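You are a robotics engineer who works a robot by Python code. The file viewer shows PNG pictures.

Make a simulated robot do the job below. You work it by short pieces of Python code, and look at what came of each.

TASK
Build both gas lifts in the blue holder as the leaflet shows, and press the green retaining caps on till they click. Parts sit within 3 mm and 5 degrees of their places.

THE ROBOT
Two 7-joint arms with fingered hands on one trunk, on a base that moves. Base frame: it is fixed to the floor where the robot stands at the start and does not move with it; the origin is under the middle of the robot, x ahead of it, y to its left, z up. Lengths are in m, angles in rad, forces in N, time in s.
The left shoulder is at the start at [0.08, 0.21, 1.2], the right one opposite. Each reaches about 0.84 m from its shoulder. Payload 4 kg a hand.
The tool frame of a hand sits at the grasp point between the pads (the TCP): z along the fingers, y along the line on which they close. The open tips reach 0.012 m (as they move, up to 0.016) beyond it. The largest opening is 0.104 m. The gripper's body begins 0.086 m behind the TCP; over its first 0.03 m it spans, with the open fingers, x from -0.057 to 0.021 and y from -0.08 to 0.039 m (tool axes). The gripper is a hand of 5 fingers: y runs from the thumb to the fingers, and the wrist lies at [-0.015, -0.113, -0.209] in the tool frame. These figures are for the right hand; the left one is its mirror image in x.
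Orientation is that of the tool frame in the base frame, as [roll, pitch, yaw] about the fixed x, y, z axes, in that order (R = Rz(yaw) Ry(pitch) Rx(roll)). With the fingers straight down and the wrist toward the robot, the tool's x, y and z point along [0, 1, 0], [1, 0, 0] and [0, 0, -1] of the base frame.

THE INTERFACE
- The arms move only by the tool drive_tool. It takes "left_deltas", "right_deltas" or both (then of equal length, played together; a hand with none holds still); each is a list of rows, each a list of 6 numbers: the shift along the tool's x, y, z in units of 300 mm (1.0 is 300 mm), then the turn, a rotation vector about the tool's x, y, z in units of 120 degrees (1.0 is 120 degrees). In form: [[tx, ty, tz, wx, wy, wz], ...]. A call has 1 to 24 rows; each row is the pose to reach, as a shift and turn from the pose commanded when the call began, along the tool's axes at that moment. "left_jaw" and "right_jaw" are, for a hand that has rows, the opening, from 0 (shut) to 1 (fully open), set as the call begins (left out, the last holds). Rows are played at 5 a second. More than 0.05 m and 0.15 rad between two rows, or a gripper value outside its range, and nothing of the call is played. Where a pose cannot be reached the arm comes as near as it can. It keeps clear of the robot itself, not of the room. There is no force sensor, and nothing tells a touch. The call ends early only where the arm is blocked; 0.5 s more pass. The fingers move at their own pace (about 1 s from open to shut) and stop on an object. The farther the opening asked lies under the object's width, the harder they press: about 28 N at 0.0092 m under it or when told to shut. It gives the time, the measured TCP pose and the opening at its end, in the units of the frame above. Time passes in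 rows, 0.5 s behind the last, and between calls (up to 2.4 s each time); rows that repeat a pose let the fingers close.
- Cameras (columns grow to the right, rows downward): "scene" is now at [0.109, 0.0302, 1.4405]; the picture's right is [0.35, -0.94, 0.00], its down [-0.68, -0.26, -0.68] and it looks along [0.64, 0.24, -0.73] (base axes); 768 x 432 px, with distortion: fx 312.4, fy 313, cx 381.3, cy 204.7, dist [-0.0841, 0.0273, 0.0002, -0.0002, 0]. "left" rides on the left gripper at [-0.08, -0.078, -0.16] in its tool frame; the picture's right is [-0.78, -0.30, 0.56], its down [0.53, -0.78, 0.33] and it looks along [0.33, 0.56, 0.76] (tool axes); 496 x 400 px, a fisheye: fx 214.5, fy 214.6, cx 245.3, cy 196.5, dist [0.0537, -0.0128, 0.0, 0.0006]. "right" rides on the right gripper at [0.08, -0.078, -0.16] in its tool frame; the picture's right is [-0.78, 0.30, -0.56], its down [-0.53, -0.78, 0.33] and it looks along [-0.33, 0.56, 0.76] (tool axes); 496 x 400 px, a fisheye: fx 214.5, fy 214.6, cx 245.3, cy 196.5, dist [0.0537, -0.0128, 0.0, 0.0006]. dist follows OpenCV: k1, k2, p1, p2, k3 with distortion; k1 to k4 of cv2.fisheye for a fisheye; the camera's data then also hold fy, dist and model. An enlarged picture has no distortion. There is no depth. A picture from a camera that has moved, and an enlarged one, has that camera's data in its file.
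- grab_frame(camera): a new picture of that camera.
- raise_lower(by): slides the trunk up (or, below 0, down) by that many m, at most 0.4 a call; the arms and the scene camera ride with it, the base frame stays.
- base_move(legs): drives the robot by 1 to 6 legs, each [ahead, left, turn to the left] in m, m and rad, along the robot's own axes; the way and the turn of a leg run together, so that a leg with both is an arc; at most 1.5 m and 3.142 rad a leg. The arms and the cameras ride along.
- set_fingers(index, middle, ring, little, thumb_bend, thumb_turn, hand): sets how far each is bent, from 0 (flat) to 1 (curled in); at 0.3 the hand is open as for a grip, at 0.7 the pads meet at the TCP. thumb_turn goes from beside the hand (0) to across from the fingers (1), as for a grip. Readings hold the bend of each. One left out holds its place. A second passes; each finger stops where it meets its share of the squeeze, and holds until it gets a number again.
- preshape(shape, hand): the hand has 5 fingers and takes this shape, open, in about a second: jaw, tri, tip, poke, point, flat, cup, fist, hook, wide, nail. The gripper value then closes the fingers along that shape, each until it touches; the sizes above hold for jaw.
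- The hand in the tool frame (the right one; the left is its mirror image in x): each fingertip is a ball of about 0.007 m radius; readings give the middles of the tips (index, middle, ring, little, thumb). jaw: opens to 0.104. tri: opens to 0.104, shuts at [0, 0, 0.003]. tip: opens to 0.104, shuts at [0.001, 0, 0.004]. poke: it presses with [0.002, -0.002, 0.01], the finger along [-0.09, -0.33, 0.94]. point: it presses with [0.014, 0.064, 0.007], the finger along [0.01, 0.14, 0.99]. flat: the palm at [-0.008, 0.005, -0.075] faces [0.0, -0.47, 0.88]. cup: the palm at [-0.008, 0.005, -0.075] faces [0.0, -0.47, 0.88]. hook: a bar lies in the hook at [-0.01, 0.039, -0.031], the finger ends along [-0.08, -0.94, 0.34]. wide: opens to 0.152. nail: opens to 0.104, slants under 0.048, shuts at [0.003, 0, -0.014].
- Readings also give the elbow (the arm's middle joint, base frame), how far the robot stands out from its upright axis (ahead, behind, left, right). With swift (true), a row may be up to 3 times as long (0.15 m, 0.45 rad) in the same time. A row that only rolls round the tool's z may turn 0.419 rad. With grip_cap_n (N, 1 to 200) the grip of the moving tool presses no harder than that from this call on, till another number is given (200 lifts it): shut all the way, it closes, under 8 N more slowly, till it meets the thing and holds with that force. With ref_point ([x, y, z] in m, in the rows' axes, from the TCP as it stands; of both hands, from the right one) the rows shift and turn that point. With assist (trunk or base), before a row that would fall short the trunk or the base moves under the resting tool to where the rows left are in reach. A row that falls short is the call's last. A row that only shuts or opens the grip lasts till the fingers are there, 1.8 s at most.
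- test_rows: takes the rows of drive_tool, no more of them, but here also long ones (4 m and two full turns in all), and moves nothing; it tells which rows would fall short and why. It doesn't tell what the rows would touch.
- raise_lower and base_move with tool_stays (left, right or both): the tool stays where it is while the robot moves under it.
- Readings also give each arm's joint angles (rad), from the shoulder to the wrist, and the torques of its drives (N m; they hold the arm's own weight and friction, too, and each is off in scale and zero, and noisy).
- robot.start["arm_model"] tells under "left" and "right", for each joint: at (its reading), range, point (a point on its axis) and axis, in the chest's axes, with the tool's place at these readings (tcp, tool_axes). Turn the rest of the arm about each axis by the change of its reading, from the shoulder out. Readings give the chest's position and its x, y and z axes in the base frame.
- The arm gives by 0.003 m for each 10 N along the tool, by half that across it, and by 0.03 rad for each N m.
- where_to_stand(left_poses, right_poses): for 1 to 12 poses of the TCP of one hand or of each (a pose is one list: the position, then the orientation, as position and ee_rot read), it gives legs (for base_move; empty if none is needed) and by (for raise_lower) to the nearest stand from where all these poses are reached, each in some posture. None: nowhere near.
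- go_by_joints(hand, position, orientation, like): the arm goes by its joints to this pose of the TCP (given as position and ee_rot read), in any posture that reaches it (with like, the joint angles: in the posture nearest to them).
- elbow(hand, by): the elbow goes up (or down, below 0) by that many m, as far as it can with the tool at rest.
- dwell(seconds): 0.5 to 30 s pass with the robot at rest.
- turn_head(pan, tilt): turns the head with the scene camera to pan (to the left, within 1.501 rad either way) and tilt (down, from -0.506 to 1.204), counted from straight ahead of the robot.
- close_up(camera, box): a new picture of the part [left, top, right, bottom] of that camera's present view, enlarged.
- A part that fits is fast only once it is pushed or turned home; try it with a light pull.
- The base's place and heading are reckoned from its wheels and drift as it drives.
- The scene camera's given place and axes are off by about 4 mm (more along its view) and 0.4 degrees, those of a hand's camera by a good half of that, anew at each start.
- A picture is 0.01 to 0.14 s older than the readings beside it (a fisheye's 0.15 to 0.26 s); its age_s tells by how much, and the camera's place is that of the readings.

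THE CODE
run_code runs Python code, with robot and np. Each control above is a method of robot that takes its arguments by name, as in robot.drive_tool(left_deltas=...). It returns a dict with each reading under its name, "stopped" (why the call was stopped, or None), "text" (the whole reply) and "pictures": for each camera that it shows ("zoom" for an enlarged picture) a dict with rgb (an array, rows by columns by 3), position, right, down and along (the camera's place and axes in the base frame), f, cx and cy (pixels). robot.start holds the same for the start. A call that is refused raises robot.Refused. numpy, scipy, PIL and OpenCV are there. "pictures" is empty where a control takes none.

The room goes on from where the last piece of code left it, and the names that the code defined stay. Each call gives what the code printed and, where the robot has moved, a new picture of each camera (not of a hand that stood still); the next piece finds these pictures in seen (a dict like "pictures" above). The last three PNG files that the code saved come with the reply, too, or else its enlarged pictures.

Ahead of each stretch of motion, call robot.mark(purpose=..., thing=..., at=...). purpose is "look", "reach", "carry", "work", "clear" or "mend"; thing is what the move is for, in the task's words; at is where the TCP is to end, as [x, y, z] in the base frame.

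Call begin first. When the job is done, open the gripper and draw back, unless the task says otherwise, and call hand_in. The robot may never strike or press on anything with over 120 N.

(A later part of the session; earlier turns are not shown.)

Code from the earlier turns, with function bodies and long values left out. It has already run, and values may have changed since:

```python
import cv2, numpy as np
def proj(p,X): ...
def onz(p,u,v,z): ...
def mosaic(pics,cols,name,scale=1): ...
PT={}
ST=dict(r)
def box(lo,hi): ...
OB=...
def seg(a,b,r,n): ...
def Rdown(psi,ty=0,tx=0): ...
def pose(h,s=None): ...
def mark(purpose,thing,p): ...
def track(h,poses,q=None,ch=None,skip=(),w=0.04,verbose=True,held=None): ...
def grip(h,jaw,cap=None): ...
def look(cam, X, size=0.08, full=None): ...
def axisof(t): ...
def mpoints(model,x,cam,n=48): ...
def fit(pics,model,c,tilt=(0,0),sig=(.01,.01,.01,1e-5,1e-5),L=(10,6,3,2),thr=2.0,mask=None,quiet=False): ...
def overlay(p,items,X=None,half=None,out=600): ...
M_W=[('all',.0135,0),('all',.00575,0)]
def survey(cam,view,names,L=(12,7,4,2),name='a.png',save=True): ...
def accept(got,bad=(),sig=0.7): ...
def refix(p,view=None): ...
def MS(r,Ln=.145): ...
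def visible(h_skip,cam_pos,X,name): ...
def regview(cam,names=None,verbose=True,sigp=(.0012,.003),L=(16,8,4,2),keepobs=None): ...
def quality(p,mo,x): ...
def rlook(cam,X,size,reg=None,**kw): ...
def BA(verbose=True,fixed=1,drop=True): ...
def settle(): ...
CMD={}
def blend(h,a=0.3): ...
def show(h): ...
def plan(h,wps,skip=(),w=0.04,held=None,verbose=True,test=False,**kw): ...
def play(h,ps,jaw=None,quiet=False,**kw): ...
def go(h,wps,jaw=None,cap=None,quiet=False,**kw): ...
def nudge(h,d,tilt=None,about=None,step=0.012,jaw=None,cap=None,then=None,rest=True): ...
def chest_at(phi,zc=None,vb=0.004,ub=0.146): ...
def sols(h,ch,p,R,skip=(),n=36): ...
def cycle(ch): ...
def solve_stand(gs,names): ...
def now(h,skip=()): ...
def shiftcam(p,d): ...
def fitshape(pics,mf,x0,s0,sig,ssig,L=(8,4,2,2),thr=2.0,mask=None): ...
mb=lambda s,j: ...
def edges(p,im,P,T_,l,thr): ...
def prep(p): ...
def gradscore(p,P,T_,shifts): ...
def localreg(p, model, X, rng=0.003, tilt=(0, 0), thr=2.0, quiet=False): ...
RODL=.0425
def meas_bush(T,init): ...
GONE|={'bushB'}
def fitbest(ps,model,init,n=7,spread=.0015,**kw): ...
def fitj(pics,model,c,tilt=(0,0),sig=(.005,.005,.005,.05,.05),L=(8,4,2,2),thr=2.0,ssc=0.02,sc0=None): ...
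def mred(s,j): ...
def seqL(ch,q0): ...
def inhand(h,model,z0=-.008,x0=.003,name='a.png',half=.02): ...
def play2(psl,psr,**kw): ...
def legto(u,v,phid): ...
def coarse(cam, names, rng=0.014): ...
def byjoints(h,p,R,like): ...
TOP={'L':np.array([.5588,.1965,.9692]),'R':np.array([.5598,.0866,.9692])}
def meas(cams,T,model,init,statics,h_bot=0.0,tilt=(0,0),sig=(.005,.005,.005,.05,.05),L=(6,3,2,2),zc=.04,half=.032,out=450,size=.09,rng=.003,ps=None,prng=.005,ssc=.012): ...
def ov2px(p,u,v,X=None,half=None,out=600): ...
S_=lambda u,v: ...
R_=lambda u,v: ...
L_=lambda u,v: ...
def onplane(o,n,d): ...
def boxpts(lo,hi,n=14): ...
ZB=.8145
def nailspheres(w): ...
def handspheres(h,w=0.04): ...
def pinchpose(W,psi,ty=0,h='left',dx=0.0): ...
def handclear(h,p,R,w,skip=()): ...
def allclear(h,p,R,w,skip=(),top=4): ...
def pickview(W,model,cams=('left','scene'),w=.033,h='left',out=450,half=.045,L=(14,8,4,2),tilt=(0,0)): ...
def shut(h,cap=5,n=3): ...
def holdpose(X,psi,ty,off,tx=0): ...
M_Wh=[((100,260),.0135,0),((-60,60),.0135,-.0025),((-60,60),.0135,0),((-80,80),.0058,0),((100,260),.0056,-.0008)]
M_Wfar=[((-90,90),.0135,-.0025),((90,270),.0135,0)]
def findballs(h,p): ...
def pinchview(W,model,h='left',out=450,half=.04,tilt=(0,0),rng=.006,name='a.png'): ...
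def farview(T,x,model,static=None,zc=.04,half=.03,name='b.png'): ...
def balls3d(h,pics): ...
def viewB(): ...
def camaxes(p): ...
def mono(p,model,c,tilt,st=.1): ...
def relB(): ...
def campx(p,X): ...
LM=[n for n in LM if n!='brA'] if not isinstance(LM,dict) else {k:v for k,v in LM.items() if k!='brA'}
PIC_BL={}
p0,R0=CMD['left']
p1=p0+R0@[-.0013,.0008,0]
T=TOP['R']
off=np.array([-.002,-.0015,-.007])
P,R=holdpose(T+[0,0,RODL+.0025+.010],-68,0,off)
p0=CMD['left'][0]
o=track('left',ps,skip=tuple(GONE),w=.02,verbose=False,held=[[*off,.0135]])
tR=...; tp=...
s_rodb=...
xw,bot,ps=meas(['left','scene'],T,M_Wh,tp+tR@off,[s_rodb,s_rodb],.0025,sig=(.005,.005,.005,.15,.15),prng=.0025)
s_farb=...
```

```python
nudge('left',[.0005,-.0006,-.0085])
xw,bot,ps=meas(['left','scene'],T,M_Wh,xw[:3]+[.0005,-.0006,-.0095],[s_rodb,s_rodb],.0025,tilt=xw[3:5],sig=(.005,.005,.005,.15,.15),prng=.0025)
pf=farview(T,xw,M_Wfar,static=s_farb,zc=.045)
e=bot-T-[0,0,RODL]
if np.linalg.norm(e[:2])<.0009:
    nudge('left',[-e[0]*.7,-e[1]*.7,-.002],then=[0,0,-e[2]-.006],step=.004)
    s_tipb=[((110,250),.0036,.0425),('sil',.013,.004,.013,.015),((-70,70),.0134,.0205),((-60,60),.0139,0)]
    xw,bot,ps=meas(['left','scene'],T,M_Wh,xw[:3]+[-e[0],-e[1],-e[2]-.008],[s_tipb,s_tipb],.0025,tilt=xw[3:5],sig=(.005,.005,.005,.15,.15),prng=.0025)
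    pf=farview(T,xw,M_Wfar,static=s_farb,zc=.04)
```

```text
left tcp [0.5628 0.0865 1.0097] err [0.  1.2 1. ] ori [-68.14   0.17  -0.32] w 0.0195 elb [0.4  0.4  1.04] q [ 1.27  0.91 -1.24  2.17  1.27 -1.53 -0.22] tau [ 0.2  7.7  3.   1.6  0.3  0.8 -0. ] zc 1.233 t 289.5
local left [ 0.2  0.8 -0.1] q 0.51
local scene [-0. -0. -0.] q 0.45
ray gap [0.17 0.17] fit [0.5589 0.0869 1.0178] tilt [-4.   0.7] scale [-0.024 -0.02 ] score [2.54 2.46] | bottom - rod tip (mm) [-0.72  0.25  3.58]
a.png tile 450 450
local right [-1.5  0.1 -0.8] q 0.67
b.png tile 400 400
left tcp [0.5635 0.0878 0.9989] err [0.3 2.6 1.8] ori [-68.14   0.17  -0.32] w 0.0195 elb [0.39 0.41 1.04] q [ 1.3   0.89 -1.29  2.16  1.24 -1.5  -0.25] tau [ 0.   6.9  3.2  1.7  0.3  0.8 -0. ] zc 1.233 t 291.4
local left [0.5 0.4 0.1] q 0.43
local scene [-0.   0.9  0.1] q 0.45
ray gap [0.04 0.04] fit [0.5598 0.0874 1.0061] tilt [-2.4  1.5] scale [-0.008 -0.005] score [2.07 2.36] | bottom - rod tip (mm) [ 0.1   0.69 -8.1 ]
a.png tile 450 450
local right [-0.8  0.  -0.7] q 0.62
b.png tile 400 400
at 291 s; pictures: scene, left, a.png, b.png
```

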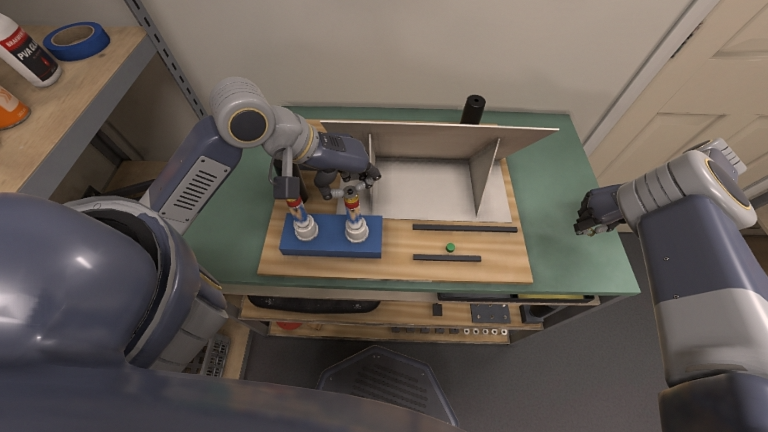

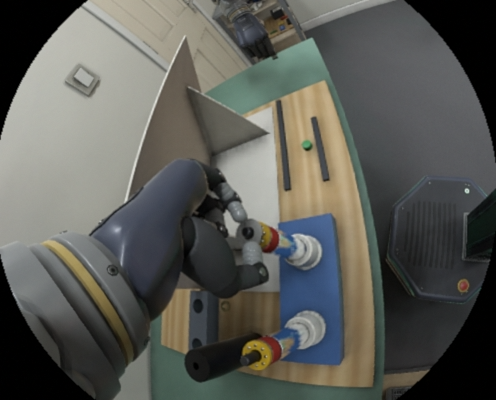

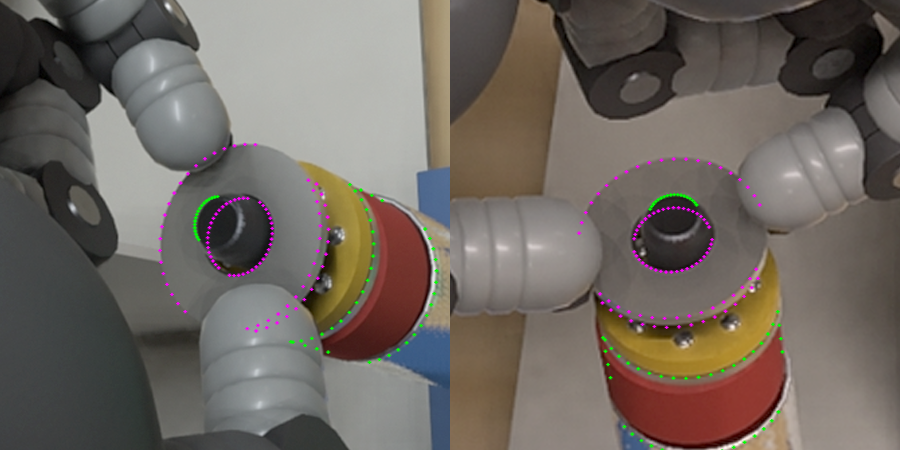

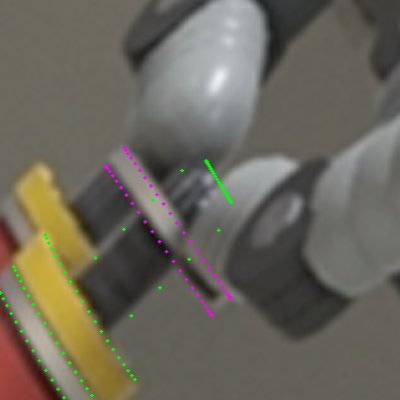

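```python
nudge('left',[0,-.0005,-.005],step=.006,rest=False)
mark('clear','grey washer',CMD['left'][0])
grip('left',0.31)
mosaic([overlay(look('scene',T+[0,0,.03],.09),[],T+[0,0,.03],.035,out=450),overlay(look('right',T+[0,0,.03],.09),[],T+[0,0,.03],.035,out=450)],2,'a.png')
H=handspheres('left',.031);print(np.round(H[H[:,2]+H[:,3]>-.05]*1000,1))
def minclear(h,p,R,w,keys):
    H=handspheres(h,w).copy();H[:,:3]=H[:,:3]@R.T+p
    return min(((OB[k](H[:,:3])-H[:,3]).min(),k) for k in keys)
keys=['stand','tubeA','screen','liftL']
W=PT['wD'].copy()
print('lean at wD')
for ty in (0,8,12,16,20,25):
    print(ty,' '.join('%d:%.0f%s'%(psi,*(lambda r:(r[0]*1000,r[1][:2]))(minclear('left',*pinchpose(W,psi,ty),.031,keys))) for psi in range(-130,-49,10)))
print('level map')
for v in (.285,.275,.268,.255):
  for u in (.73,.725,.72,.715,.71,.70):
    b=max((minclear('left',*pinchpose([u,v,0],psi),.031,keys),psi) for psi in range(-130,-29,5));print('(%.3f,%.3f) %.0f %s psi %d'%(u,v,b[0][0]*1000,b[0][1],b[1]),end=' | ')
  print()
```

```text
left tcp [0.5632 0.0864 0.9937] err [0.  1.7 1.6] ori [-68.25   0.11  -0.32] w 0.0188 elb [0.39 0.4  1.04] q [ 1.31  0.87 -1.31  2.16  1.23 -1.49 -0.26] tau [ 0.3  6.6  2.9  1.4  0.2  0.9 -0. ] zc 1.233 t 292.1
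left tcp [0.5633 0.0863 0.9937] err [0.1 1.7 1.6] ori [-68.2    0.17  -0.38] w 0.0327 elb [0.39 0.4  1.04] q [ 1.31  0.87 -1.31  2.16  1.23 -1.49 -0.26] tau [ 0.8  7.   3.1  1.7  0.3  0.8 -0. ] zc 1.233 t 293.6
[[-0.0019, 0.023, -0.0138], [0.0083, -0.0038, -0.0479], [0.0246, -0.006, -0.0576], [0.0372, -0.0079, -0.0621], [-0.0022, -0.0248, -0.0158]]
a.png tile 450 450
[[ -2.   21.  -13.5   7.5]
 [ -1.2  29.4 -15.2   7.5]
 [ -0.5  37.8 -17.    7.5]
 [ -0.5  37.8 -17.    8.5]
 [ -0.7  42.3 -24.7   8.5]
 [ -0.8  46.8 -32.3   8.5]
 [ -1.   51.4 -40.    8.5]
 [ -1.   51.4 -40.   10.5]
 [ -2.8  45.8 -49.8  10.5]
 [ -4.5  40.2 -59.5  10.5]
 [  9.   -4.  -48.    7.5]
 [  9.5  -0.7 -38.5   7.5]
 [ 10.    2.5 -29.    7.5]
 [ 10.    2.5 -29.    8.5]
 [ 10.   15.3 -31.    8.5]
 [ 10.   28.  -33.    8.5]
 [ 10.   28.  -33.   10. ]
 [ 10.3  28.  -48.7  10. ]
 [ 26.    3.  -36.    8.5]
 [ 26.5  15.5 -37.    8.5]
 [ 27.   28.  -38.    8.5]
 [ 27.   28.  -38.   10. ]
 [ 27.7  27.  -53.7  10. ]
 [ 25.   -7.  -55.    7.5]
 [ 39.    0.  -45.    7.8]
 [ 40.5   9.  -45.5   7.8]
 [ 42.   18.  -46.    7.8]
 [ 42.   18.  -46.    9. ]
 [  0.  -23.2 -13.7   9. ]
 [  0.  -30.9 -15.8   9. ]
 [  0.  -38.6 -17.9   9. ]
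 [  0.  -46.2 -20.    9. ]
 [  0.  -46.2 -20.   11. ]
 [  0.  -43.5 -30.   11. ]
 [  0.  -40.8 -40.   11. ]
 [  0.  -38.1 -50.   11. ]
 [  0.  -38.1 -50.   16. ]]
lean at wD
0 -130:-9st -120:-9st -110:-9st -100:-9st -90:-9st -80:-9st -70:-13st -60:-13st -50:-19st
8 -130:-7st -120:-5st -110:-5st -100:-5st -90:-5st -80:-5st -70:-10st -60:-12st -50:-17st
12 -130:-7st -120:-3st -110:-4st -100:-4st -90:-4st -80:-4st -70:-8st -60:-11st -50:-16st
16 -130:-6st -120:-3st -110:-2tu -100:-2st -90:-2st -80:-2st -70:-6st -60:-10st -50:-15st
20 -130:-7tu -120:-4tu -110:-6tu -100:-7tu -90:-6tu -80:-5tu -70:-6tu -60:-10tu -50:-14tu
25 -130:-10tu -120:-8tu -110:-11tu -100:-14tu -90:-13tu -80:-13tu -70:-15tu -60:-19tu -50:-23tu
level map
(0.730,0.285) -5 tubeA psi -130 | (0.725,0.285) -2 tubeA psi -120 | (0.720,0.285) 1 stand psi -110 | (0.715,0.285) 1 stand psi -95 | (0.710,0.285) 1 stand psi -90 | (0.700,0.285) 5 stand psi -55 | 
(0.730,0.275) -4 stand psi -130 | (0.725,0.275) -2 stand psi -120 | (0.720,0.275) 1 stand psi -110 | (0.715,0.275) 1 stand psi -95 | (0.710,0.275) 1 stand psi -80 | (0.700,0.275) 0 tubeA psi -55 | 
(0.730,0.268) -5 stand psi -125 | (0.725,0.268) -1 tubeA psi -125 | (0.720,0.268) 1 stand psi -110 | (0.715,0.268) 1 stand psi -95 | (0.710,0.268) 1 stand psi -80 | (0.700,0.268) -4 tubeA psi -65 | 
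(0.730,0.255) -8 stand psi -120 | (0.725,0.255) -3 stand psi -115 | (0.720,0.255) 1 stand psi -115 | (0.715,0.255) 1 stand psi -95 | (0.710,0.255) -1 tubeA psi -85 | (0.700,0.255) -10 tubeA psi -85 |
at 294 s; pictures: scene, left, a.png
```

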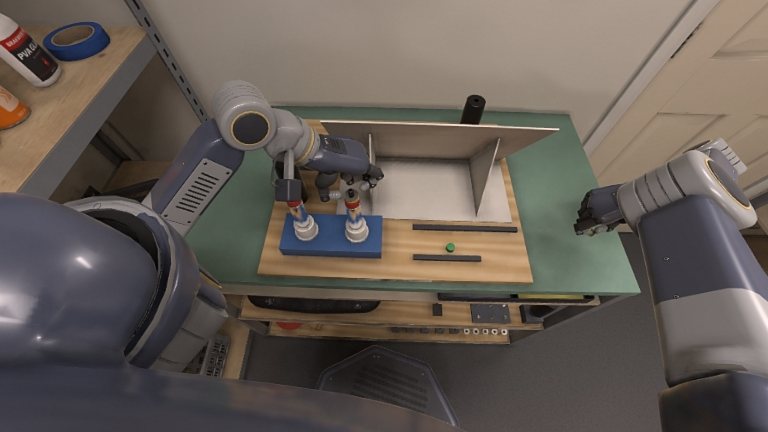

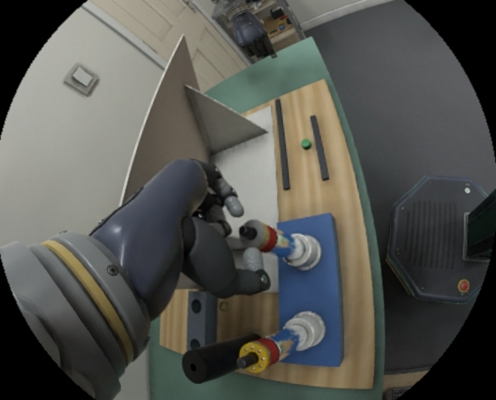

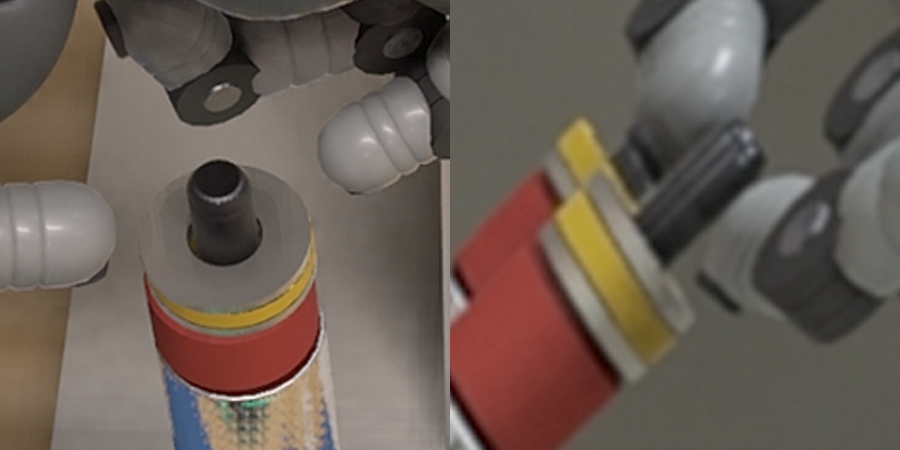

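```python
print({k:v for k,v in ST.items() if 'left' in k and ('bend' in k or 'finger' in k)})
res=[]
for u in np.arange(.67,.726,.005):
  for v in (.26,.27,.275,.28,.285,.29):
    for psi in range(-120,1,5):
      for ty in (0,3):
        P,R=pinchpose([u,v,0],psi,ty);res.append((minclear('left',P,R,.031,keys),u,v,psi,ty))
for v in (.26,.27,.275,.28,.285,.29):
    for ty in (0,3):
        b=max(r for r in res if r[2]==v and r[4]==ty);print(v,ty,'%.1f %s'%(b[0][0]*1000,b[0][1]),'u %.3f psi %d'%(b[1],b[3]),allclear('left',*pinchpose([b[1],v,0],b[3],ty),.031))
f,vp=regview('left')
pl=PIC_BL['wD']
for n in ('bBL','bFL'): print(n,PT[n])
```

```text
{'left_bend': [0.7, 0.93, 0.96, 0.97, 0.5, 1.0], 'left_fingertips': [[-0.0019, 0.023, -0.0138], [0.0083, -0.0038, -0.0479], [0.0246, -0.006, -0.0576], [0.0372, -0.0079, -0.0621], [-0.0022, -0.0248, -0.0158]]}
0.26 0 0.8 stand u 0.715 psi -95 stand 0.8#33 tubeA 1.6#49 foot 60.7#7 screen 72.8#59
0.26 3 0.3 tubeA u 0.720 psi -100 tubeA 0.3#49 stand 0.6#22 foot 61.5#7 screen 70.5#59
0.27 0 1.0 tubeA u 0.705 psi -65 tubeA 1.0#50 stand 1.0#33 foot 74.6#7 liftL 79.9#66
0.27 3 0.6 stand u 0.720 psi -100 stand 0.6#22 tubeA 1.1#49 foot 70.6#7 screen 80.5#59
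0.275 0 1.0 stand u 0.705 psi -65 stand 1.0#33 tubeA 2.5#49 foot 79.3#7 liftL 84.7#66
0.275 3 0.8 tubeA u 0.720 psi -105 tubeA 0.8#11 stand 1.4#22 foot 76.2#7 screen 83.1#59
0.28 0 3.8 tubeA u 0.700 psi -50 tubeA 3.8#50 stand 4.4#25 liftL 57.4#66 holder 77.8#46
0.28 3 1.7 tubeA u 0.715 psi -90 tubeA 1.7#49 stand 2.6#25 foot 79.1#7 screen 93.8#7
0.285 0 4.8 stand u 0.700 psi -55 stand 4.8#25 tubeA 5.2#49 liftL 72.6#66 holder 84.3#46
0.285 3 2.6 stand u 0.715 psi -90 stand 2.6#25 tubeA 3.8#49 foot 83.8#7 holder 96.3#10
0.29 0 8.5 tubeA u 0.695 psi -40 tubeA 8.5#49 stand 9.4#7 liftL 45.9#66 holder 74.2#46
0.29 3 5.8 stand u 0.700 psi -45 stand 5.8#25 tubeA 6.2#49 liftL 50.0#66 holder 78.7#46
left reg [ 0.3 -0.2 -0.2  0.3  0.4 -0.4] swA:0.3 tubeA:0.1 capA:0.1
bBL [0.9456 0.3055 0.8141]
bFL [0.4684 0.2998 0.8117]
at 294 s; pictures: 961_zoom.png, 962_zoom.png, 963_zoom.png
```

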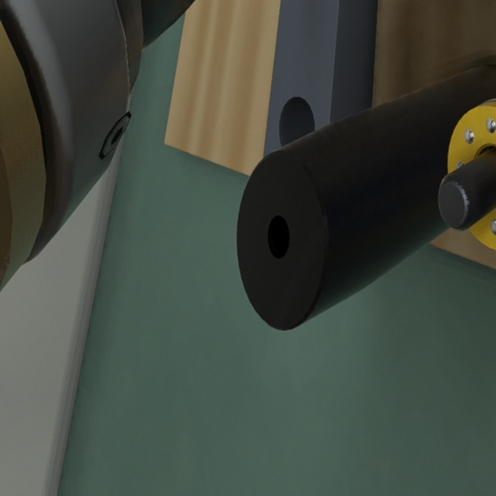

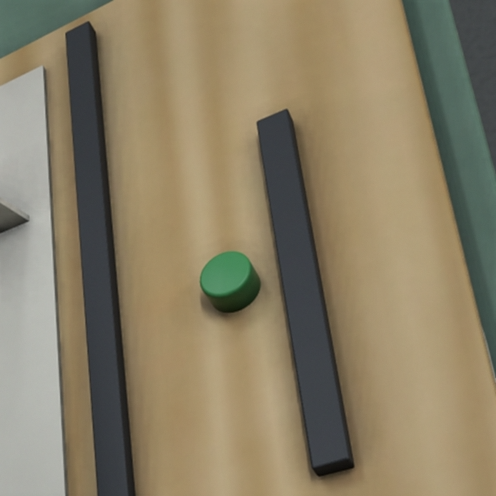

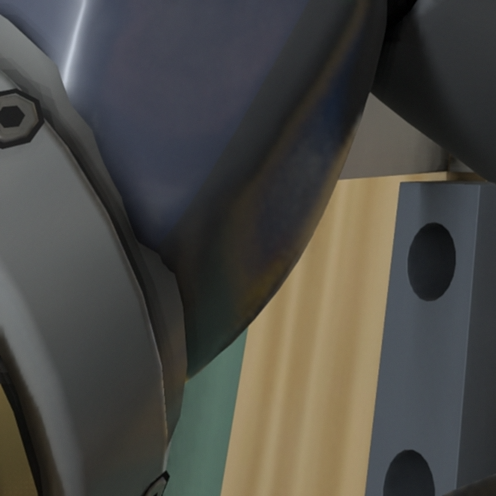

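```python
pl=PIC_BL['wD'];print(pl['rgb'].shape)
edge=np.array([[u,v,ZB] for u in np.arange(.70,.78,.005) for v in (.300,)])
st=np.array([[.7545,v,z] for v in np.arange(.23,.2886,.0045) for z in (ZB,.8445)]+[[u,.2885,.8445] for u in np.arange(.7545,.79,.004)])
pt=rlook('left',np.array([.669,.245,.90]),.20)
TB=[('all',.0235,0),('all',.0055,0),('sil',.0235,-.143,.0235,-.002),('near',.0235,-.144)]
pscn=rlook('scene',np.array([.669,.245,.90]),.20)
mosaic([overlay(pl,[(None,edge),(None,st)],PT['wD']+[0,.005,0],.045,out=520),overlay(pt,[(TB,[*PT['tubeA'],0,0]),(None,np.array([[u,.300,ZB] for u in np.arange(.62,.78,.005)]))],np.array([.669,.245,.90]),.09,out=520)],2,'a.png')
print(PT['tubeA'],OB['tubeA'](np.array([[.70,.2452,.9],[.6685,.28,.9]])))
res=[]
for u in np.arange(.69,.721,.0025):
  for v in np.arange(.27,.2901,.0025):
    for psi in range(-100,-9,5):
      for ty in (-4,-2,0,2):
        if v+.019*np.sin(np.radians(-psi))>.2975: continue
        P,R=pinchpose([u,v,0],psi,ty);res.append((minclear('left',P,R,.031,['stand','tubeA']),u,v,psi,ty))
res.sort(reverse=True)
for b in res[:6]+[r for r in res if r[4]==0][:6]: print('u %.4f v %.4f psi %d ty %d'%b[1:],allclear('left',*pinchpose([b[1],b[2],0],b[3],b[4]),.031,top=2))
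```

```text
(496, 496, 3)
left reg [ 0.3 -0.3 -0.2  0.2  0.5 -0.4] swA:0.3 tubeA:0.2 capA:0.2
scene reg [ 0.   0.  -0.1  0.1  0.2 -0.1] tubeB:0.0 capA:0.0
a.png tile 520 520
[0.6685 0.2452 0.9576] [0.008  0.0113]
u 0.6925 v 0.2850 psi -40 ty -4 tubeA 9.7#49 stand 10.3#7
u 0.6900 v 0.2850 psi -35 ty -4 tubeA 9.1#50 stand 10.3#7
u 0.6900 v 0.2875 psi -30 ty -4 stand 8.2#7 tubeA 11.2#50
u 0.6900 v 0.2850 psi -30 ty -4 stand 8.2#7 tubeA 9.0#50
u 0.6925 v 0.2825 psi -40 ty -4 tubeA 8.1#49 stand 10.3#7
u 0.6950 v 0.2850 psi -40 ty -2 tubeA 8.1#50 stand 8.6#7
u 0.6975 v 0.2850 psi -40 ty 0 tubeA 5.9#50 stand 6.9#7
u 0.6900 v 0.2900 psi -20 ty 0 stand 5.8#7 tubeA 6.0#50
u 0.6925 v 0.2875 psi -30 ty 0 tubeA 5.2#50 stand 6.9#7
u 0.6925 v 0.2875 psi -25 ty 0 stand 5.0#7 tubeA 5.0#50
u 0.6900 v 0.2900 psi -15 ty 0 liftL 4.0#66 stand 4.6#7
u 0.6950 v 0.2850 psi -40 ty 0 tubeA 4.6#50 stand 9.4#7
at 294 s; pictures: a.png
```

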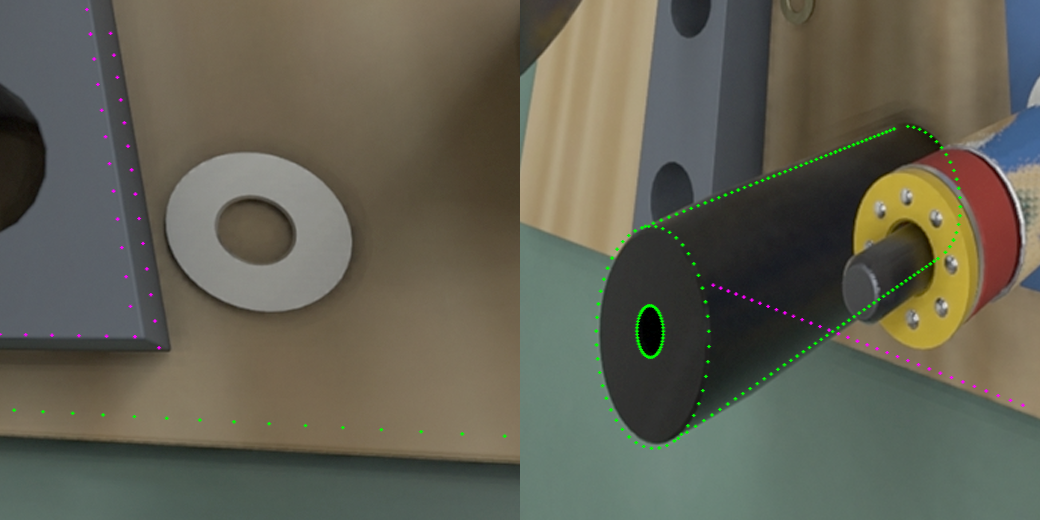

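```python
OB['stand']=box([.753,.148,.8],[.8045,.289,.8445]) if False else OB['stand']
def openspheres(tipI,tipT):
    a=np.array(tipI);b=np.array(tipT)
    S=seg(a,a+[0,.008,-.022],.008,3)+seg(a+[0,.008,-.022],a+[0,.010,-.048],.0095,3)+seg(a+[0,.010,-.048],[-.008,.029,-.079],.0105,4)
    N=nailspheres(.031);S+=list(N[12:43])+seg(b,b+[0,-.012,-.03],.010,3)+seg(b+[0,-.012,-.03],[0,-.04,-.085],.016,4)+list(N[52:])
    return np.array(S)
def clr(S,p,R,top=4):
    H=S.copy();H[:,:3]=H[:,:3]@R.T+p
    L=sorted(((f(H[:,:3])-H[:,3]).min(),k,int((f(H[:,:3])-H[:,3]).argmin())) for k,f in OB.items() if k not in GONE)
    return ' '.join('%s %.1f#%d'%(k,d*1000,i) for d,k,i in L[:top])
tI=np.array([-.005,.048,.002]);tT=np.array([0,-.048,.002]);S=openspheres(tI,tT)
W=PT['wD'].copy();W2=np.array([.6955,.288,.8165])
for psi in (-50,-60,-75):
    R=Rdown(psi)
    for X in (W,(W+W2)/2,W2):
        P=np.array([X[0],X[1],ZB+.008])-R@tI;print(psi,P,clr(S,P,R,3))
R=Rdown(-60);P=np.array([W[0],W[1],ZB+.008])-R@tI;P2=np.array([W2[0],W2[1],ZB+.008])-R@tI;P3,R3=pinchpose(W2,-40,-1)
print(allclear('left',P3,R3,.031))
p0=CMD['left'][0]
ps=plan('left',[(p0*[1,1,0]+[0,0,1.058],None),(np.array([.60,.25,1.06]),R),(np.array([.70,.325,1.02]),R),(P+[0,0,.10],R),(P,R),(P2,R),(P2+[0,0,.02],R),(P3+[0,0,.03],R3),(P3,R3)],w=.031,verbose=2,test=True)
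```

```text
-50 [0.7098 0.3089 0.8245] stand 3.1#3 tubeA 30.9#9 liftL 86.2#62
-50 [0.6891 0.3185 0.8245] tubeA 22.0#8 stand 23.7#3 liftL 92.3#62
-50 [0.6685 0.328  0.8245] tubeA 14.5#6 stand 44.4#3 holder 89.9#0
-60 [0.7171 0.313  0.8245] stand 4.2#3 tubeA 34.2#9 screen 108.0#6
-60 [0.6965 0.3225 0.8245] tubeA 23.1#7 stand 24.9#3 holder 106.8#0
-60 [0.6758 0.3321 0.8245] tubeA 12.8#6 stand 45.5#3 holder 89.9#3
-75 [0.7292 0.3166 0.8245] stand 5.9#16 tubeA 37.3#7 screen 107.5#6
-75 [0.7085 0.3261 0.8245] stand 18.1#23 tubeA 21.5#6 holder 105.8#3
-75 [0.6879 0.3357 0.8245] tubeA 10.4#6 stand 36.5#23 holder 87.8#3
stand 8.5#7 tubeA 9.2#50 liftL 46.6#66 holder 73.9#46
0 [0.5632 0.0847 1.0119] err 0.0000 arm 0.123 liftL hand 0.006 liftR held 9.000 None [ 1.25  0.93 -1.23  2.16  1.28 -1.52 -0.2 ] [0.405 0.405 1.049]
1 [0.5642 0.0891 1.047 ] err 0.0000 arm 0.139 shelf hand 0.041 liftR held 9.000 None [ 1.2   1.03 -1.11  2.15  1.4  -1.58 -0.14] [0.427 0.411 1.072]
2 [0.5704 0.1169 1.0584] err 0.0000 arm 0.128 shelf hand 0.041 screen held 9.000 None [ 1.27  1.05 -1.05  2.13  1.46 -1.61 -0.19] [0.414 0.422 1.076]
3 [0.579  0.1556 1.0589] err 0.0000 arm 0.118 shelf hand 0.036 screen held 9.000 None [ 1.37  1.04 -1.03  2.08  1.51 -1.65 -0.3 ] [0.389 0.432 1.072]
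4 [0.5876 0.1942 1.0593] err 0.0000 arm 0.111 shelf hand 0.042 screen held 9.000 None [ 1.46  1.03 -1.    2.02  1.54 -1.69 -0.4 ] [0.369 0.439 1.071]
5 [0.5969 0.2323 1.0594] err 0.0000 arm 0.106 shelf hand 0.050 screen held 9.000 None [ 1.52  1.04 -0.97  1.95  1.56 -1.72 -0.5 ] [0.354 0.444 1.071]
6 [0.617  0.2623 1.0531] err 0.0000 arm 0.104 shelf hand 0.065 screen held 9.000 None [ 1.53  1.05 -0.97  1.83  1.55 -1.72 -0.61] [0.352 0.446 1.074]
7 [0.6469 0.2851 1.0413] err 0.0000 arm 0.104 shelf hand 0.085 screen held 9.000 None [ 1.49  1.07 -0.97  1.68  1.53 -1.69 -0.72] [0.363 0.446 1.079]
8 [0.677  0.3078 1.0292] err 0.0000 arm 0.104 shelf hand 0.079 tubeA held 9.000 None [ 1.44  1.09 -0.97  1.52  1.52 -1.66 -0.83] [0.376 0.446 1.086]
9 [0.6996 0.3214 1.0084] err 0.0001 arm 0.108 shelf hand 0.070 tubeA held 9.000 None [ 1.4   1.09 -0.98  1.39  1.49 -1.62 -0.92] [0.386 0.442 1.086]
10 [0.7086 0.319  0.9722] err 0.0000 arm 0.117 shelf hand 0.048 tubeA held 9.000 None [ 1.39  1.03 -1.02  1.35  1.45 -1.56 -0.98] [0.385 0.433 1.071]
11 [0.7149 0.3146 0.9334] err 0.0000 arm 0.127 shelf hand 0.042 tubeA held 9.000 None [ 1.38  0.97 -1.06  1.3   1.4  -1.5  -1.04] [0.383 0.423 1.057]
12 [0.7171 0.313  0.8942] err 0.0000 arm 0.136 shelf hand 0.036 tubeA held 9.000 None [ 1.37  0.91 -1.09  1.25  1.37 -1.43 -1.11] [0.379 0.413 1.043]
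13 [0.7171 0.313  0.8546] err 0.0000 arm 0.123 tubeA hand 0.025 stand held 9.000 None [ 1.37  0.86 -1.11  1.18  1.34 -1.37 -1.19] [0.375 0.403 1.031]
14 [0.7072 0.3176 0.826 ] err 0.0000 arm 0.112 tubeA hand 0.019 stand held 9.000 None [ 1.39  0.81 -1.13  1.15  1.32 -1.34 -1.25] [0.364 0.397 1.02 ]
15 [0.6766 0.3317 0.8289] err 0.0001 arm 0.118 shelf hand 0.019 tubeA held 9.000 None [ 1.52  0.77 -1.16  1.25  1.3  -1.39 -1.27] [0.336 0.397 1.012]
16 [0.6802 0.3233 0.8432] err 0.0000 arm 0.127 tubeA hand 0.018 tubeA held 9.000 None [ 1.53  0.76 -1.16  1.32  1.27 -1.38 -1.15] [0.333 0.396 1.01 ]
17 [0.6875 0.3082 0.841 ] err 0.0000 arm 0.109 tubeA hand 0.014 tubeA held 9.000 None [ 1.53  0.71 -1.17  1.38  1.19 -1.31 -0.99] [0.329 0.387 1.002]
18 [0.6949 0.2932 0.8385] err 0.0000 arm 0.090 tubeA hand 0.010 tubeA held 9.000 None [ 1.53  0.67 -1.19  1.44  1.1  -1.25 -0.83] [0.327 0.377 0.993]
19 [0.6967 0.2894 0.8198] err 0.0000 arm 0.075 tubeA hand 0.009 tubeA held 9.000 None [ 1.53  0.63 -1.2   1.41  1.06 -1.2  -0.83] [0.324 0.369 0.987]
20 [0.6967 0.2894 0.8083] err 0.0000 arm 0.070 tubeA hand 0.009 stand held 9.000 None [ 1.53  0.62 -1.21  1.38  1.06 -1.18 -0.85] [0.323 0.365 0.985]
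rows 21 maxerr 0.0001 arm 0.070 tubeA hand 0.006 liftR held 9.000 None end q [ 1.53  0.62 -1.21  1.38  1.06 -1.18 -0.85] elbow [0.323 0.365 0.985]
every row is in reach
at 294 s; pictures: scene
```

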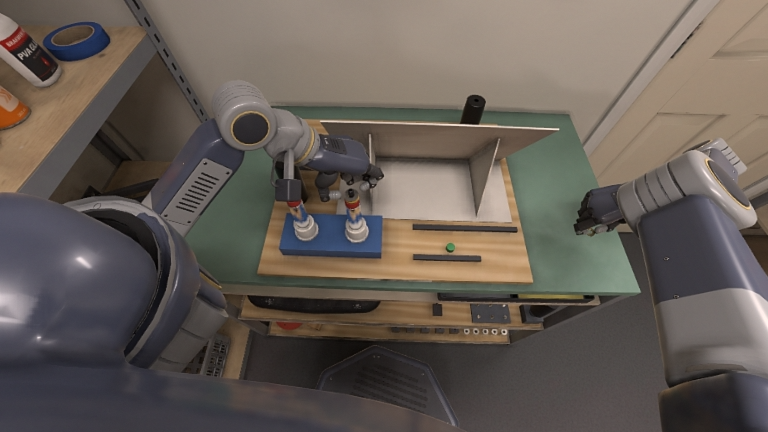

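```python
R=Rdown(-68);P=np.array([W[0],W[1],ZB+.008])-R@tI
ps=plan('left',[(p0*[1,1,0]+[0,0,1.062],None),(np.array([.60,.25,1.065]),R),(np.array([.705,.322,1.02]),R),(P+[-.002,0,.11],R),(P+[-.002,0,.042],R)],w=.031)
mark('reach','grey washer',P)
play('left',ps,jaw=.8);settle();show('left');print(ST['left_fingertips'])
tp,tR=pose('left');tip=tp+tR@np.array(ST['left_fingertips'][0])
p=rlook('left',(tip+W)/2,.13)
x=fit([p],M_W,W,sig=(.02,.02,1e-5,1e-5,1e-5),L=(10,5,2,2))
mosaic([overlay(p,[(M_W,x),(None,np.array([tip]))],(tip+W)/2,.06,out=600)],1,'a.png');print(tip)
```

```text
rows 15 maxerr 0.0001 arm 0.103 shelf hand 0.005 liftR held 9.000 None end q [ 1.3   0.92 -1.09  1.1   1.41 -1.45 -1.32] elbow [0.394 0.408 1.045]
left tcp [0.7207 0.3153 0.8655] err [-0.7 -0.  -1. ] ori [-68.31   0.11  -0.32] w 0.0817 elb [0.39 0.41 1.04] q [ 1.32  0.91 -1.09  1.12  1.4  -1.45 -1.32] tau [ 0.6 12.1  3.8  3.7  1.   0.2  0. ] zc 1.235 t 297.4
left tcp [0.721  0.3147 0.8658] err [-0.5 -0.6 -0.7] ori [-68.2    0.11  -0.26] w 0.0817 elb [0.39 0.41 1.04] q [ 1.32  0.91 -1.09  1.12  1.4  -1.45 -1.32] tau [ 0.4 11.8  3.6  3.6  0.9  0.3  0. ] zc 1.235 t 297.9
[[0.0, 0.0479, 0.0042], [0.0083, -0.0038, -0.0479], [0.0239, -0.0079, -0.0561], [0.0359, -0.0087, -0.0627], [-0.0002, -0.0507, 0.0027]]
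left reg [ 1.1  0.3 -1.5 -1.4  2.1 -0.1] wD:0.2 tubeA:0.1
fit [0.7369 0.2689 0.8153] tilt deg [-0.  0.] inl 80/96 med 0.45
a.png tile 600 600
[0.7388 0.2702 0.8618]
at 298 s; pictures: scene, left, a.png
```

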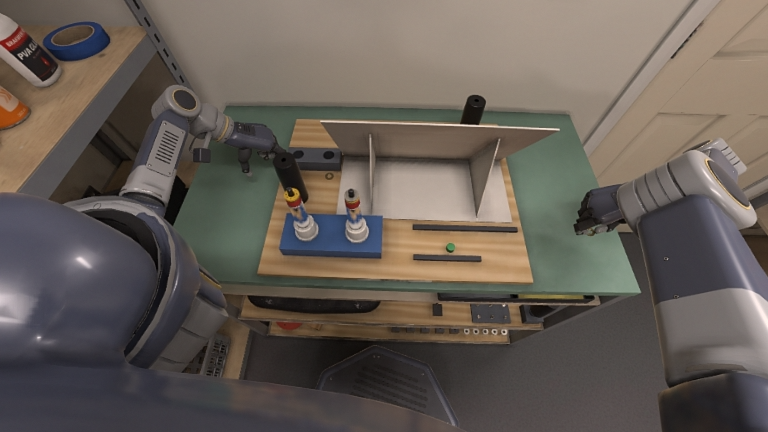

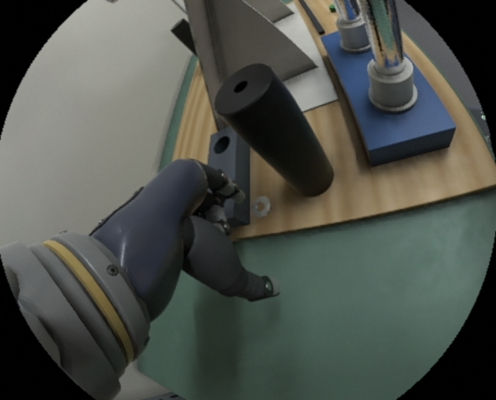

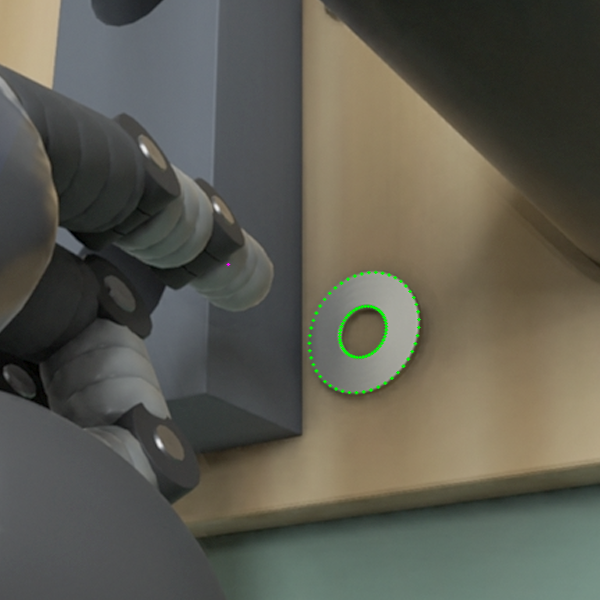

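```python
def tipview(Wx,model,h='left',k=0,half=.035,name='a.png',rng=.006):
    tp,tR=pose(h);tip=tp+tR@np.array(ST[h+'_fingertips'][k]);p=look(h,(tip+Wx)/2,.10)
    q=localreg(p,model,Wx,rng=rng,quiet=True);X=onz(p,*proj(q,Wx)[0],Wx[2])
    v=tip-p['position'];v/=np.linalg.norm(v);f=tR[:,2]-v*(v@tR[:,2]);f/=np.linalg.norm(f);g=np.cross(v,f);t=np.linspace(0,2*np.pi,40)[:,None]
    mosaic([overlay(p,[(model,[*X,0,0]),(None,tip+.0072*(np.cos(t)*f+np.sin(t)*g))],(tip+Wx)/2,half,out=500)],1,name)
    print('part',X,'tip',tip,'part - tip',np.round((X-tip)*1000,1));return X-tip,X
tp,tR=pose('left');pu=look('left',(tip+W)/2,.13)
tip2=p['position']+camaxes(p)@camaxes(pu).T@(tip-pu['position']);print(tip2,tip2-tip)
dd=np.array([W[0]-.001,W[1]+.0005,.8305])-tip2;print(dd)
nudge('left',dd,step=.015)
d,X=tipview(W,M_W)
```

```text
[0.7368 0.2714 0.8619] [-0.002   0.0012  0.    ]
[-0.001  -0.002  -0.0314]
left tcp [0.7191 0.3162 0.8363] err [-1.3  2.8  1.2] ori [-68.14   0.06  -0.21] w 0.0817 elb [0.39 0.4  1.03] q [ 1.3   0.87 -1.09  1.06  1.38 -1.41 -1.38] tau [ 0.3 12.3  3.3  3.8  1.   0.2 -0. ] zc 1.235 t 299.5
a.png tile 500 500
part [0.7374 0.2686 0.8153] tip [0.737  0.2717 0.8323] part - tip [  0.4  -3.1 -17. ]
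at 299 s; pictures: scene, left, a.png
```

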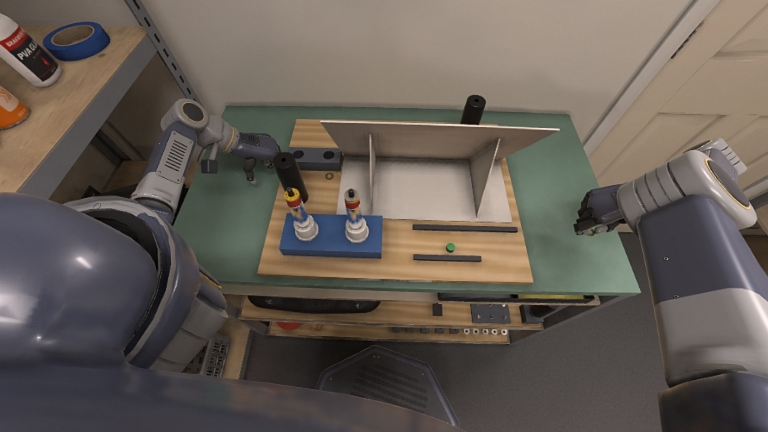

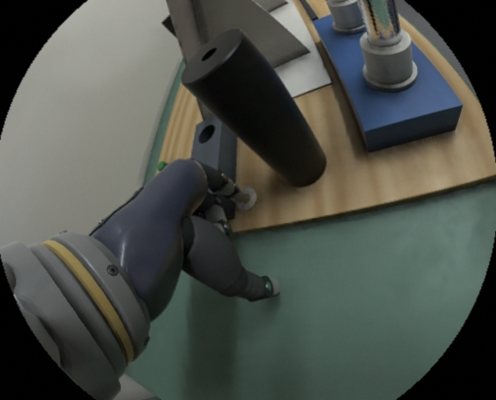

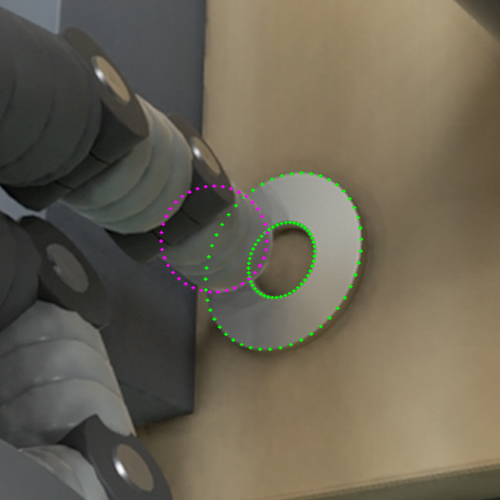

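```python
mark('reach','grey washer',CMD['left'][0]+[0,-.0028,-.0125])
nudge('left',[0,-.0028,-.005],then=[0,0,-.0075],step=.006)
print(ST['left_fingertips'][0],ST['left_bend'])
d,X=tipview(W,M_W,rng=.003)
```

```text
left tcp [0.722  0.3127 0.8251] err [1.6 2.2 2.5] ori [-68.14   0.17  -0.78] w 0.0803 elb [0.39 0.4  1.03] q [ 1.29  0.86 -1.09  1.03  1.38 -1.39 -1.4 ] tau [ 0.5 10.5  1.6  3.2  0.3  0.  -0.1] zc 1.235 t 301.3
[-0.0007, 0.0497, 0.0031] [0.37, 0.93, 0.95, 0.96, 0.4, 0.98]
a.png tile 500 500
part [0.7402 0.2665 0.8153] tip [0.7399 0.2663 0.8227] part - tip [ 0.3  0.2 -7.4]
at 301 s; pictures: scene, left, a.png
```

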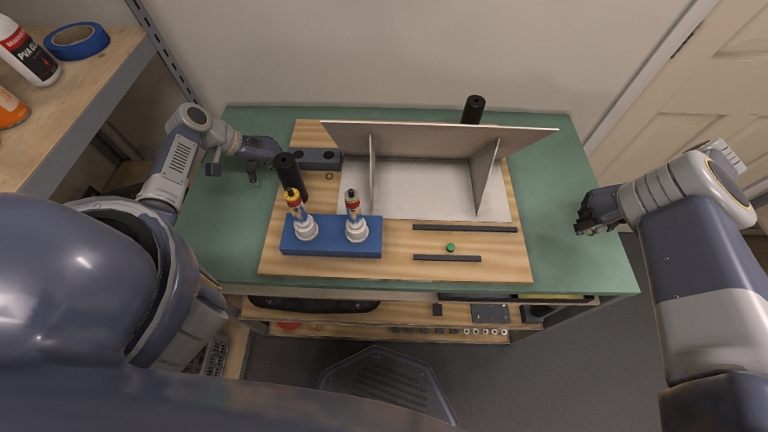

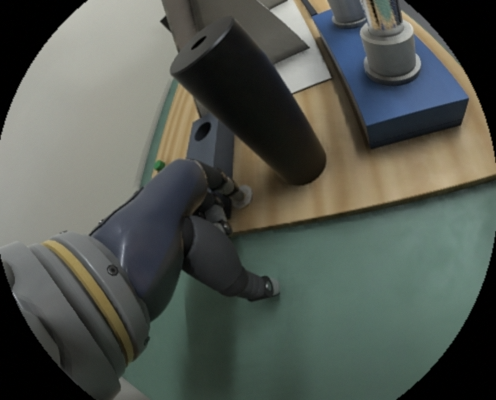

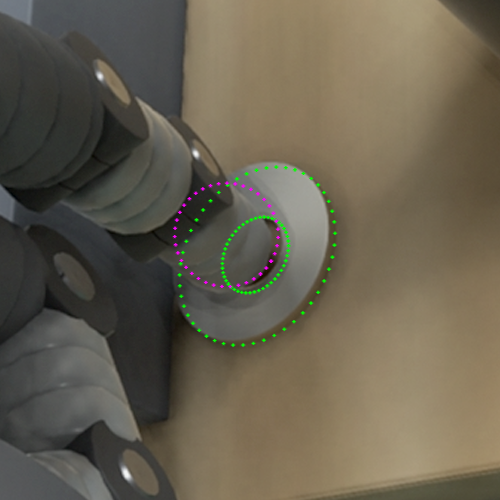

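```python
dd=np.array([W2[0]-W[0]-.0005,W2[1]-W[1]+.0005,0]);print(dd)
mark('work','grey washer',CMD['left'][0]+dd)
nudge('left',dd,step=.008)
print(ST['left_fingertips'][0],ST['left_bend'])
Wn=np.array([W2[0],W2[1],.8157])
reg=regview('left',names=['swA','tubeA','capB'])
p=rlook('left',Wn,.12,reg=reg)
M_Wd=[((-110,70),.0135,0),((-110,70),.0135,-.0022)]
edge=np.array([[u,.3045,ZB] for u in np.arange(.64,.76,.005)])
mosaic([overlay(p,[(M_W,[*Wn,0,0]),(None,edge),(TB,[*PT['tubeA'],0,0]),(None,st)],Wn+[0,-.01,0],.055,out=600)],1,'a.png')
```

```text
[-0.0418  0.0196  0.    ]
left tcp [0.6789 0.3294 0.8257] err [ 0.3 -0.7  3.1] ori [-68.08   0.23  -0.72] w 0.0811 elb [0.35 0.4  1.01] q [ 1.46  0.79 -1.13  1.16  1.35 -1.45 -1.42] tau [ 0.5 10.   2.   2.6  0.1 -0.3 -0.1] zc 1.236 t 303.7
[0.0003, 0.0493, 0.0044] [0.38, 0.93, 0.95, 0.96, 0.4, 0.98]
left reg [ 0.2 -0.1  0.   0.   0.2  0.1] tubeA:0.0
a.png tile 600 600
at 304 s; pictures: scene, left, a.png
```

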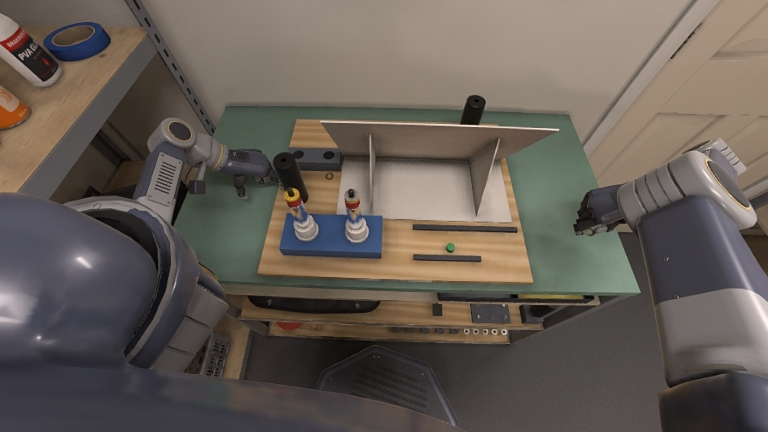

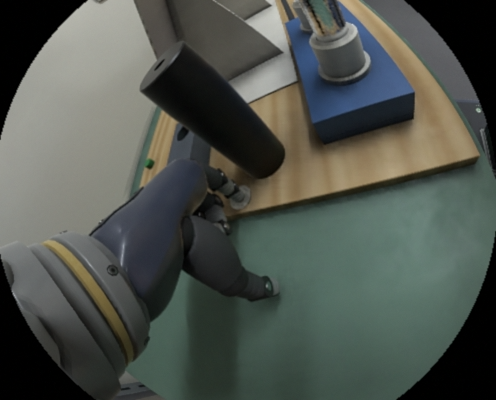

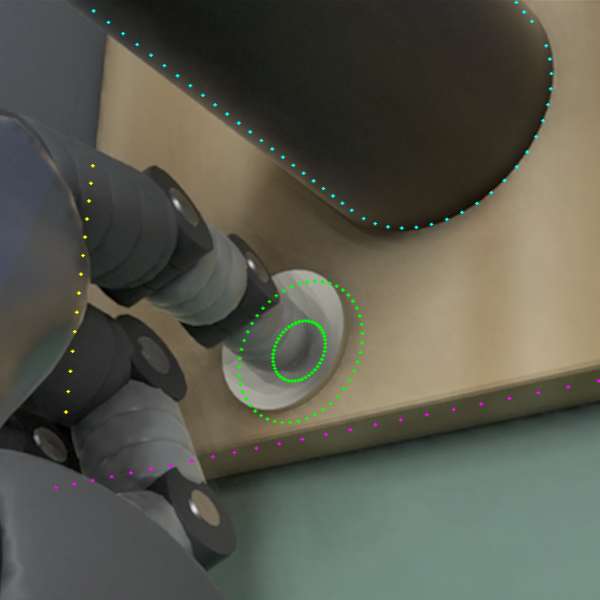

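```python
mo=[((-100,100),.0135,0)]
q=localreg(p,[((-110,110),.0135,-.0005)],Wn,rng=.007);X=onz(p,*proj(q,Wn)[0],Wn[2]);print(X)
mosaic([overlay(p,[(M_W,[*X,0,0])],Wn+[0,-.01,0],.04,out=500)],1,'a.png')
OB['stand']=box([.753,.148,.8],[.8045,.289,.8445])
for dX in ([0,0,0],[-.003,0,0],[-.003,.001,0],[-.005,.001,0]):
    b=max((minclear('left',*pinchpose(X+dX,psi,ty),.031,['stand','tubeA']),psi,ty) for psi in range(-70,-19,2) for ty in (-2,0));print(dX,b)
```

```text
local left [ 2.4 -2.1  2.8] q 0.93
[0.7    0.2844 0.8157]
a.png tile 500 500
[0, 0, 0] ((np.float64(0.0034064602282731418), 'stand'), -56, 0)
[-0.003, 0, 0] ((np.float64(0.005295919164238647), 'tubeA'), -44, 0)
[-0.003, 0.001, 0] ((np.float64(0.0059316761049899806), 'stand'), -40, 0)
[-0.005, 0.001, 0] ((np.float64(0.007130631123482034), 'stand'), -40, -2)
at 304 s; pictures: a.png
```

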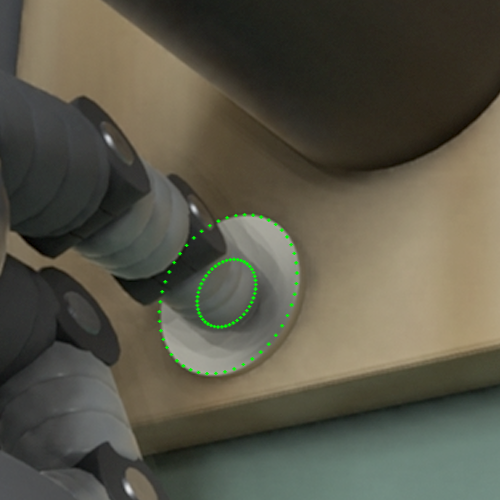

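```python
p0,R0=CMD['left'];p1=p0+[-.0045,.002,0]
mark('work','grey washer',p1)
go('left',[(p1,None),(p1+[0,0,.001],None),(p1+[0,0,.022],None)],step=.008,rnd=.001)
W=X+[-.004,.0015,.0005];P,R=pinchpose(W,-42,-1.5);print(allclear('left',P,R,.031),'|',allclear('left',P+[0,0,.026],R,.031))
mark('reach','grey washer',P)
ps=plan('left',[(P+[0,.001,.028],R)],w=.031,step=.012)
play('left',ps,jaw=.30);settle();show('left');now('left')
d,X=pinchview(W,M_W)
pt=rlook('left',np.array([.68,.27,.87]),.22)
mosaic([overlay(pt,[(TB,[*PT['tubeA'],0,0]),(None,edge),(None,st)],np.array([.68,.27,.87]),.09,out=600)],1,'b.png')
```

```text
left tcp [0.6751 0.334  0.8453] err [1.  1.9 0.7] ori [-68.25   0.11  -0.32] w 0.0799 elb [0.35 0.4  1.02] q [ 1.48  0.81 -1.12  1.23  1.35 -1.5  -1.38] tau [ 0.  11.   3.5  3.7  1.   0.1 -0.1] zc 1.236 t 305.2
stand 6.3#25 tubeA 8.5#49 liftL 49.8#66 holder 74.5#46 | tubeA 8.5#49 stand 19.8#4 liftL 49.8#66 holder 78.1#42
rows 6 maxerr 0.0001 arm 0.085 tubeA hand 0.009 tubeA held 9.000 None end q [ 1.49  0.65 -1.16  1.42  1.08 -1.26 -0.83] elbow [0.331 0.373 0.993]
left tcp [0.6984 0.2892 0.8379] err [1.2 1.  1.7] ori [-42.01  -1.32  -0.15] w 0.0312 elb [0.32 0.37 0.99] q [ 1.51  0.65 -1.16  1.44  1.08 -1.26 -0.83] tau [0.1 9.4 3.6 4.2 0.8 0.4 0. ] zc 1.236 t 306.8
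left tcp [0.6984 0.2892 0.8379] err [1.2 1.  1.7] ori [-42.01  -1.43  -0.15] w 0.0325 elb [0.32 0.37 0.99] q [ 1.51  0.65 -1.16  1.44  1.08 -1.26 -0.83] tau [ 0.5  9.   3.1  4.1  0.7  0.6 -0. ] zc 1.236 t 307.3
arm clearance now 0.089 tubeA
ball shifts [-0.3 -0.1  0.3 -0.4 -0.6  0.4] q 0.92 | part - ball middle, board axes [ -3.    0.4 -35.6] tool axes [-0.8 -2.5 35.6]
a.png tile 450 450
left reg [-0.1  0.3  0.1 -0.2 -0.  -0.1] tubeA:0.0
b.png tile 600 600
at 307 s; pictures: scene, left, a.png, b.png
```

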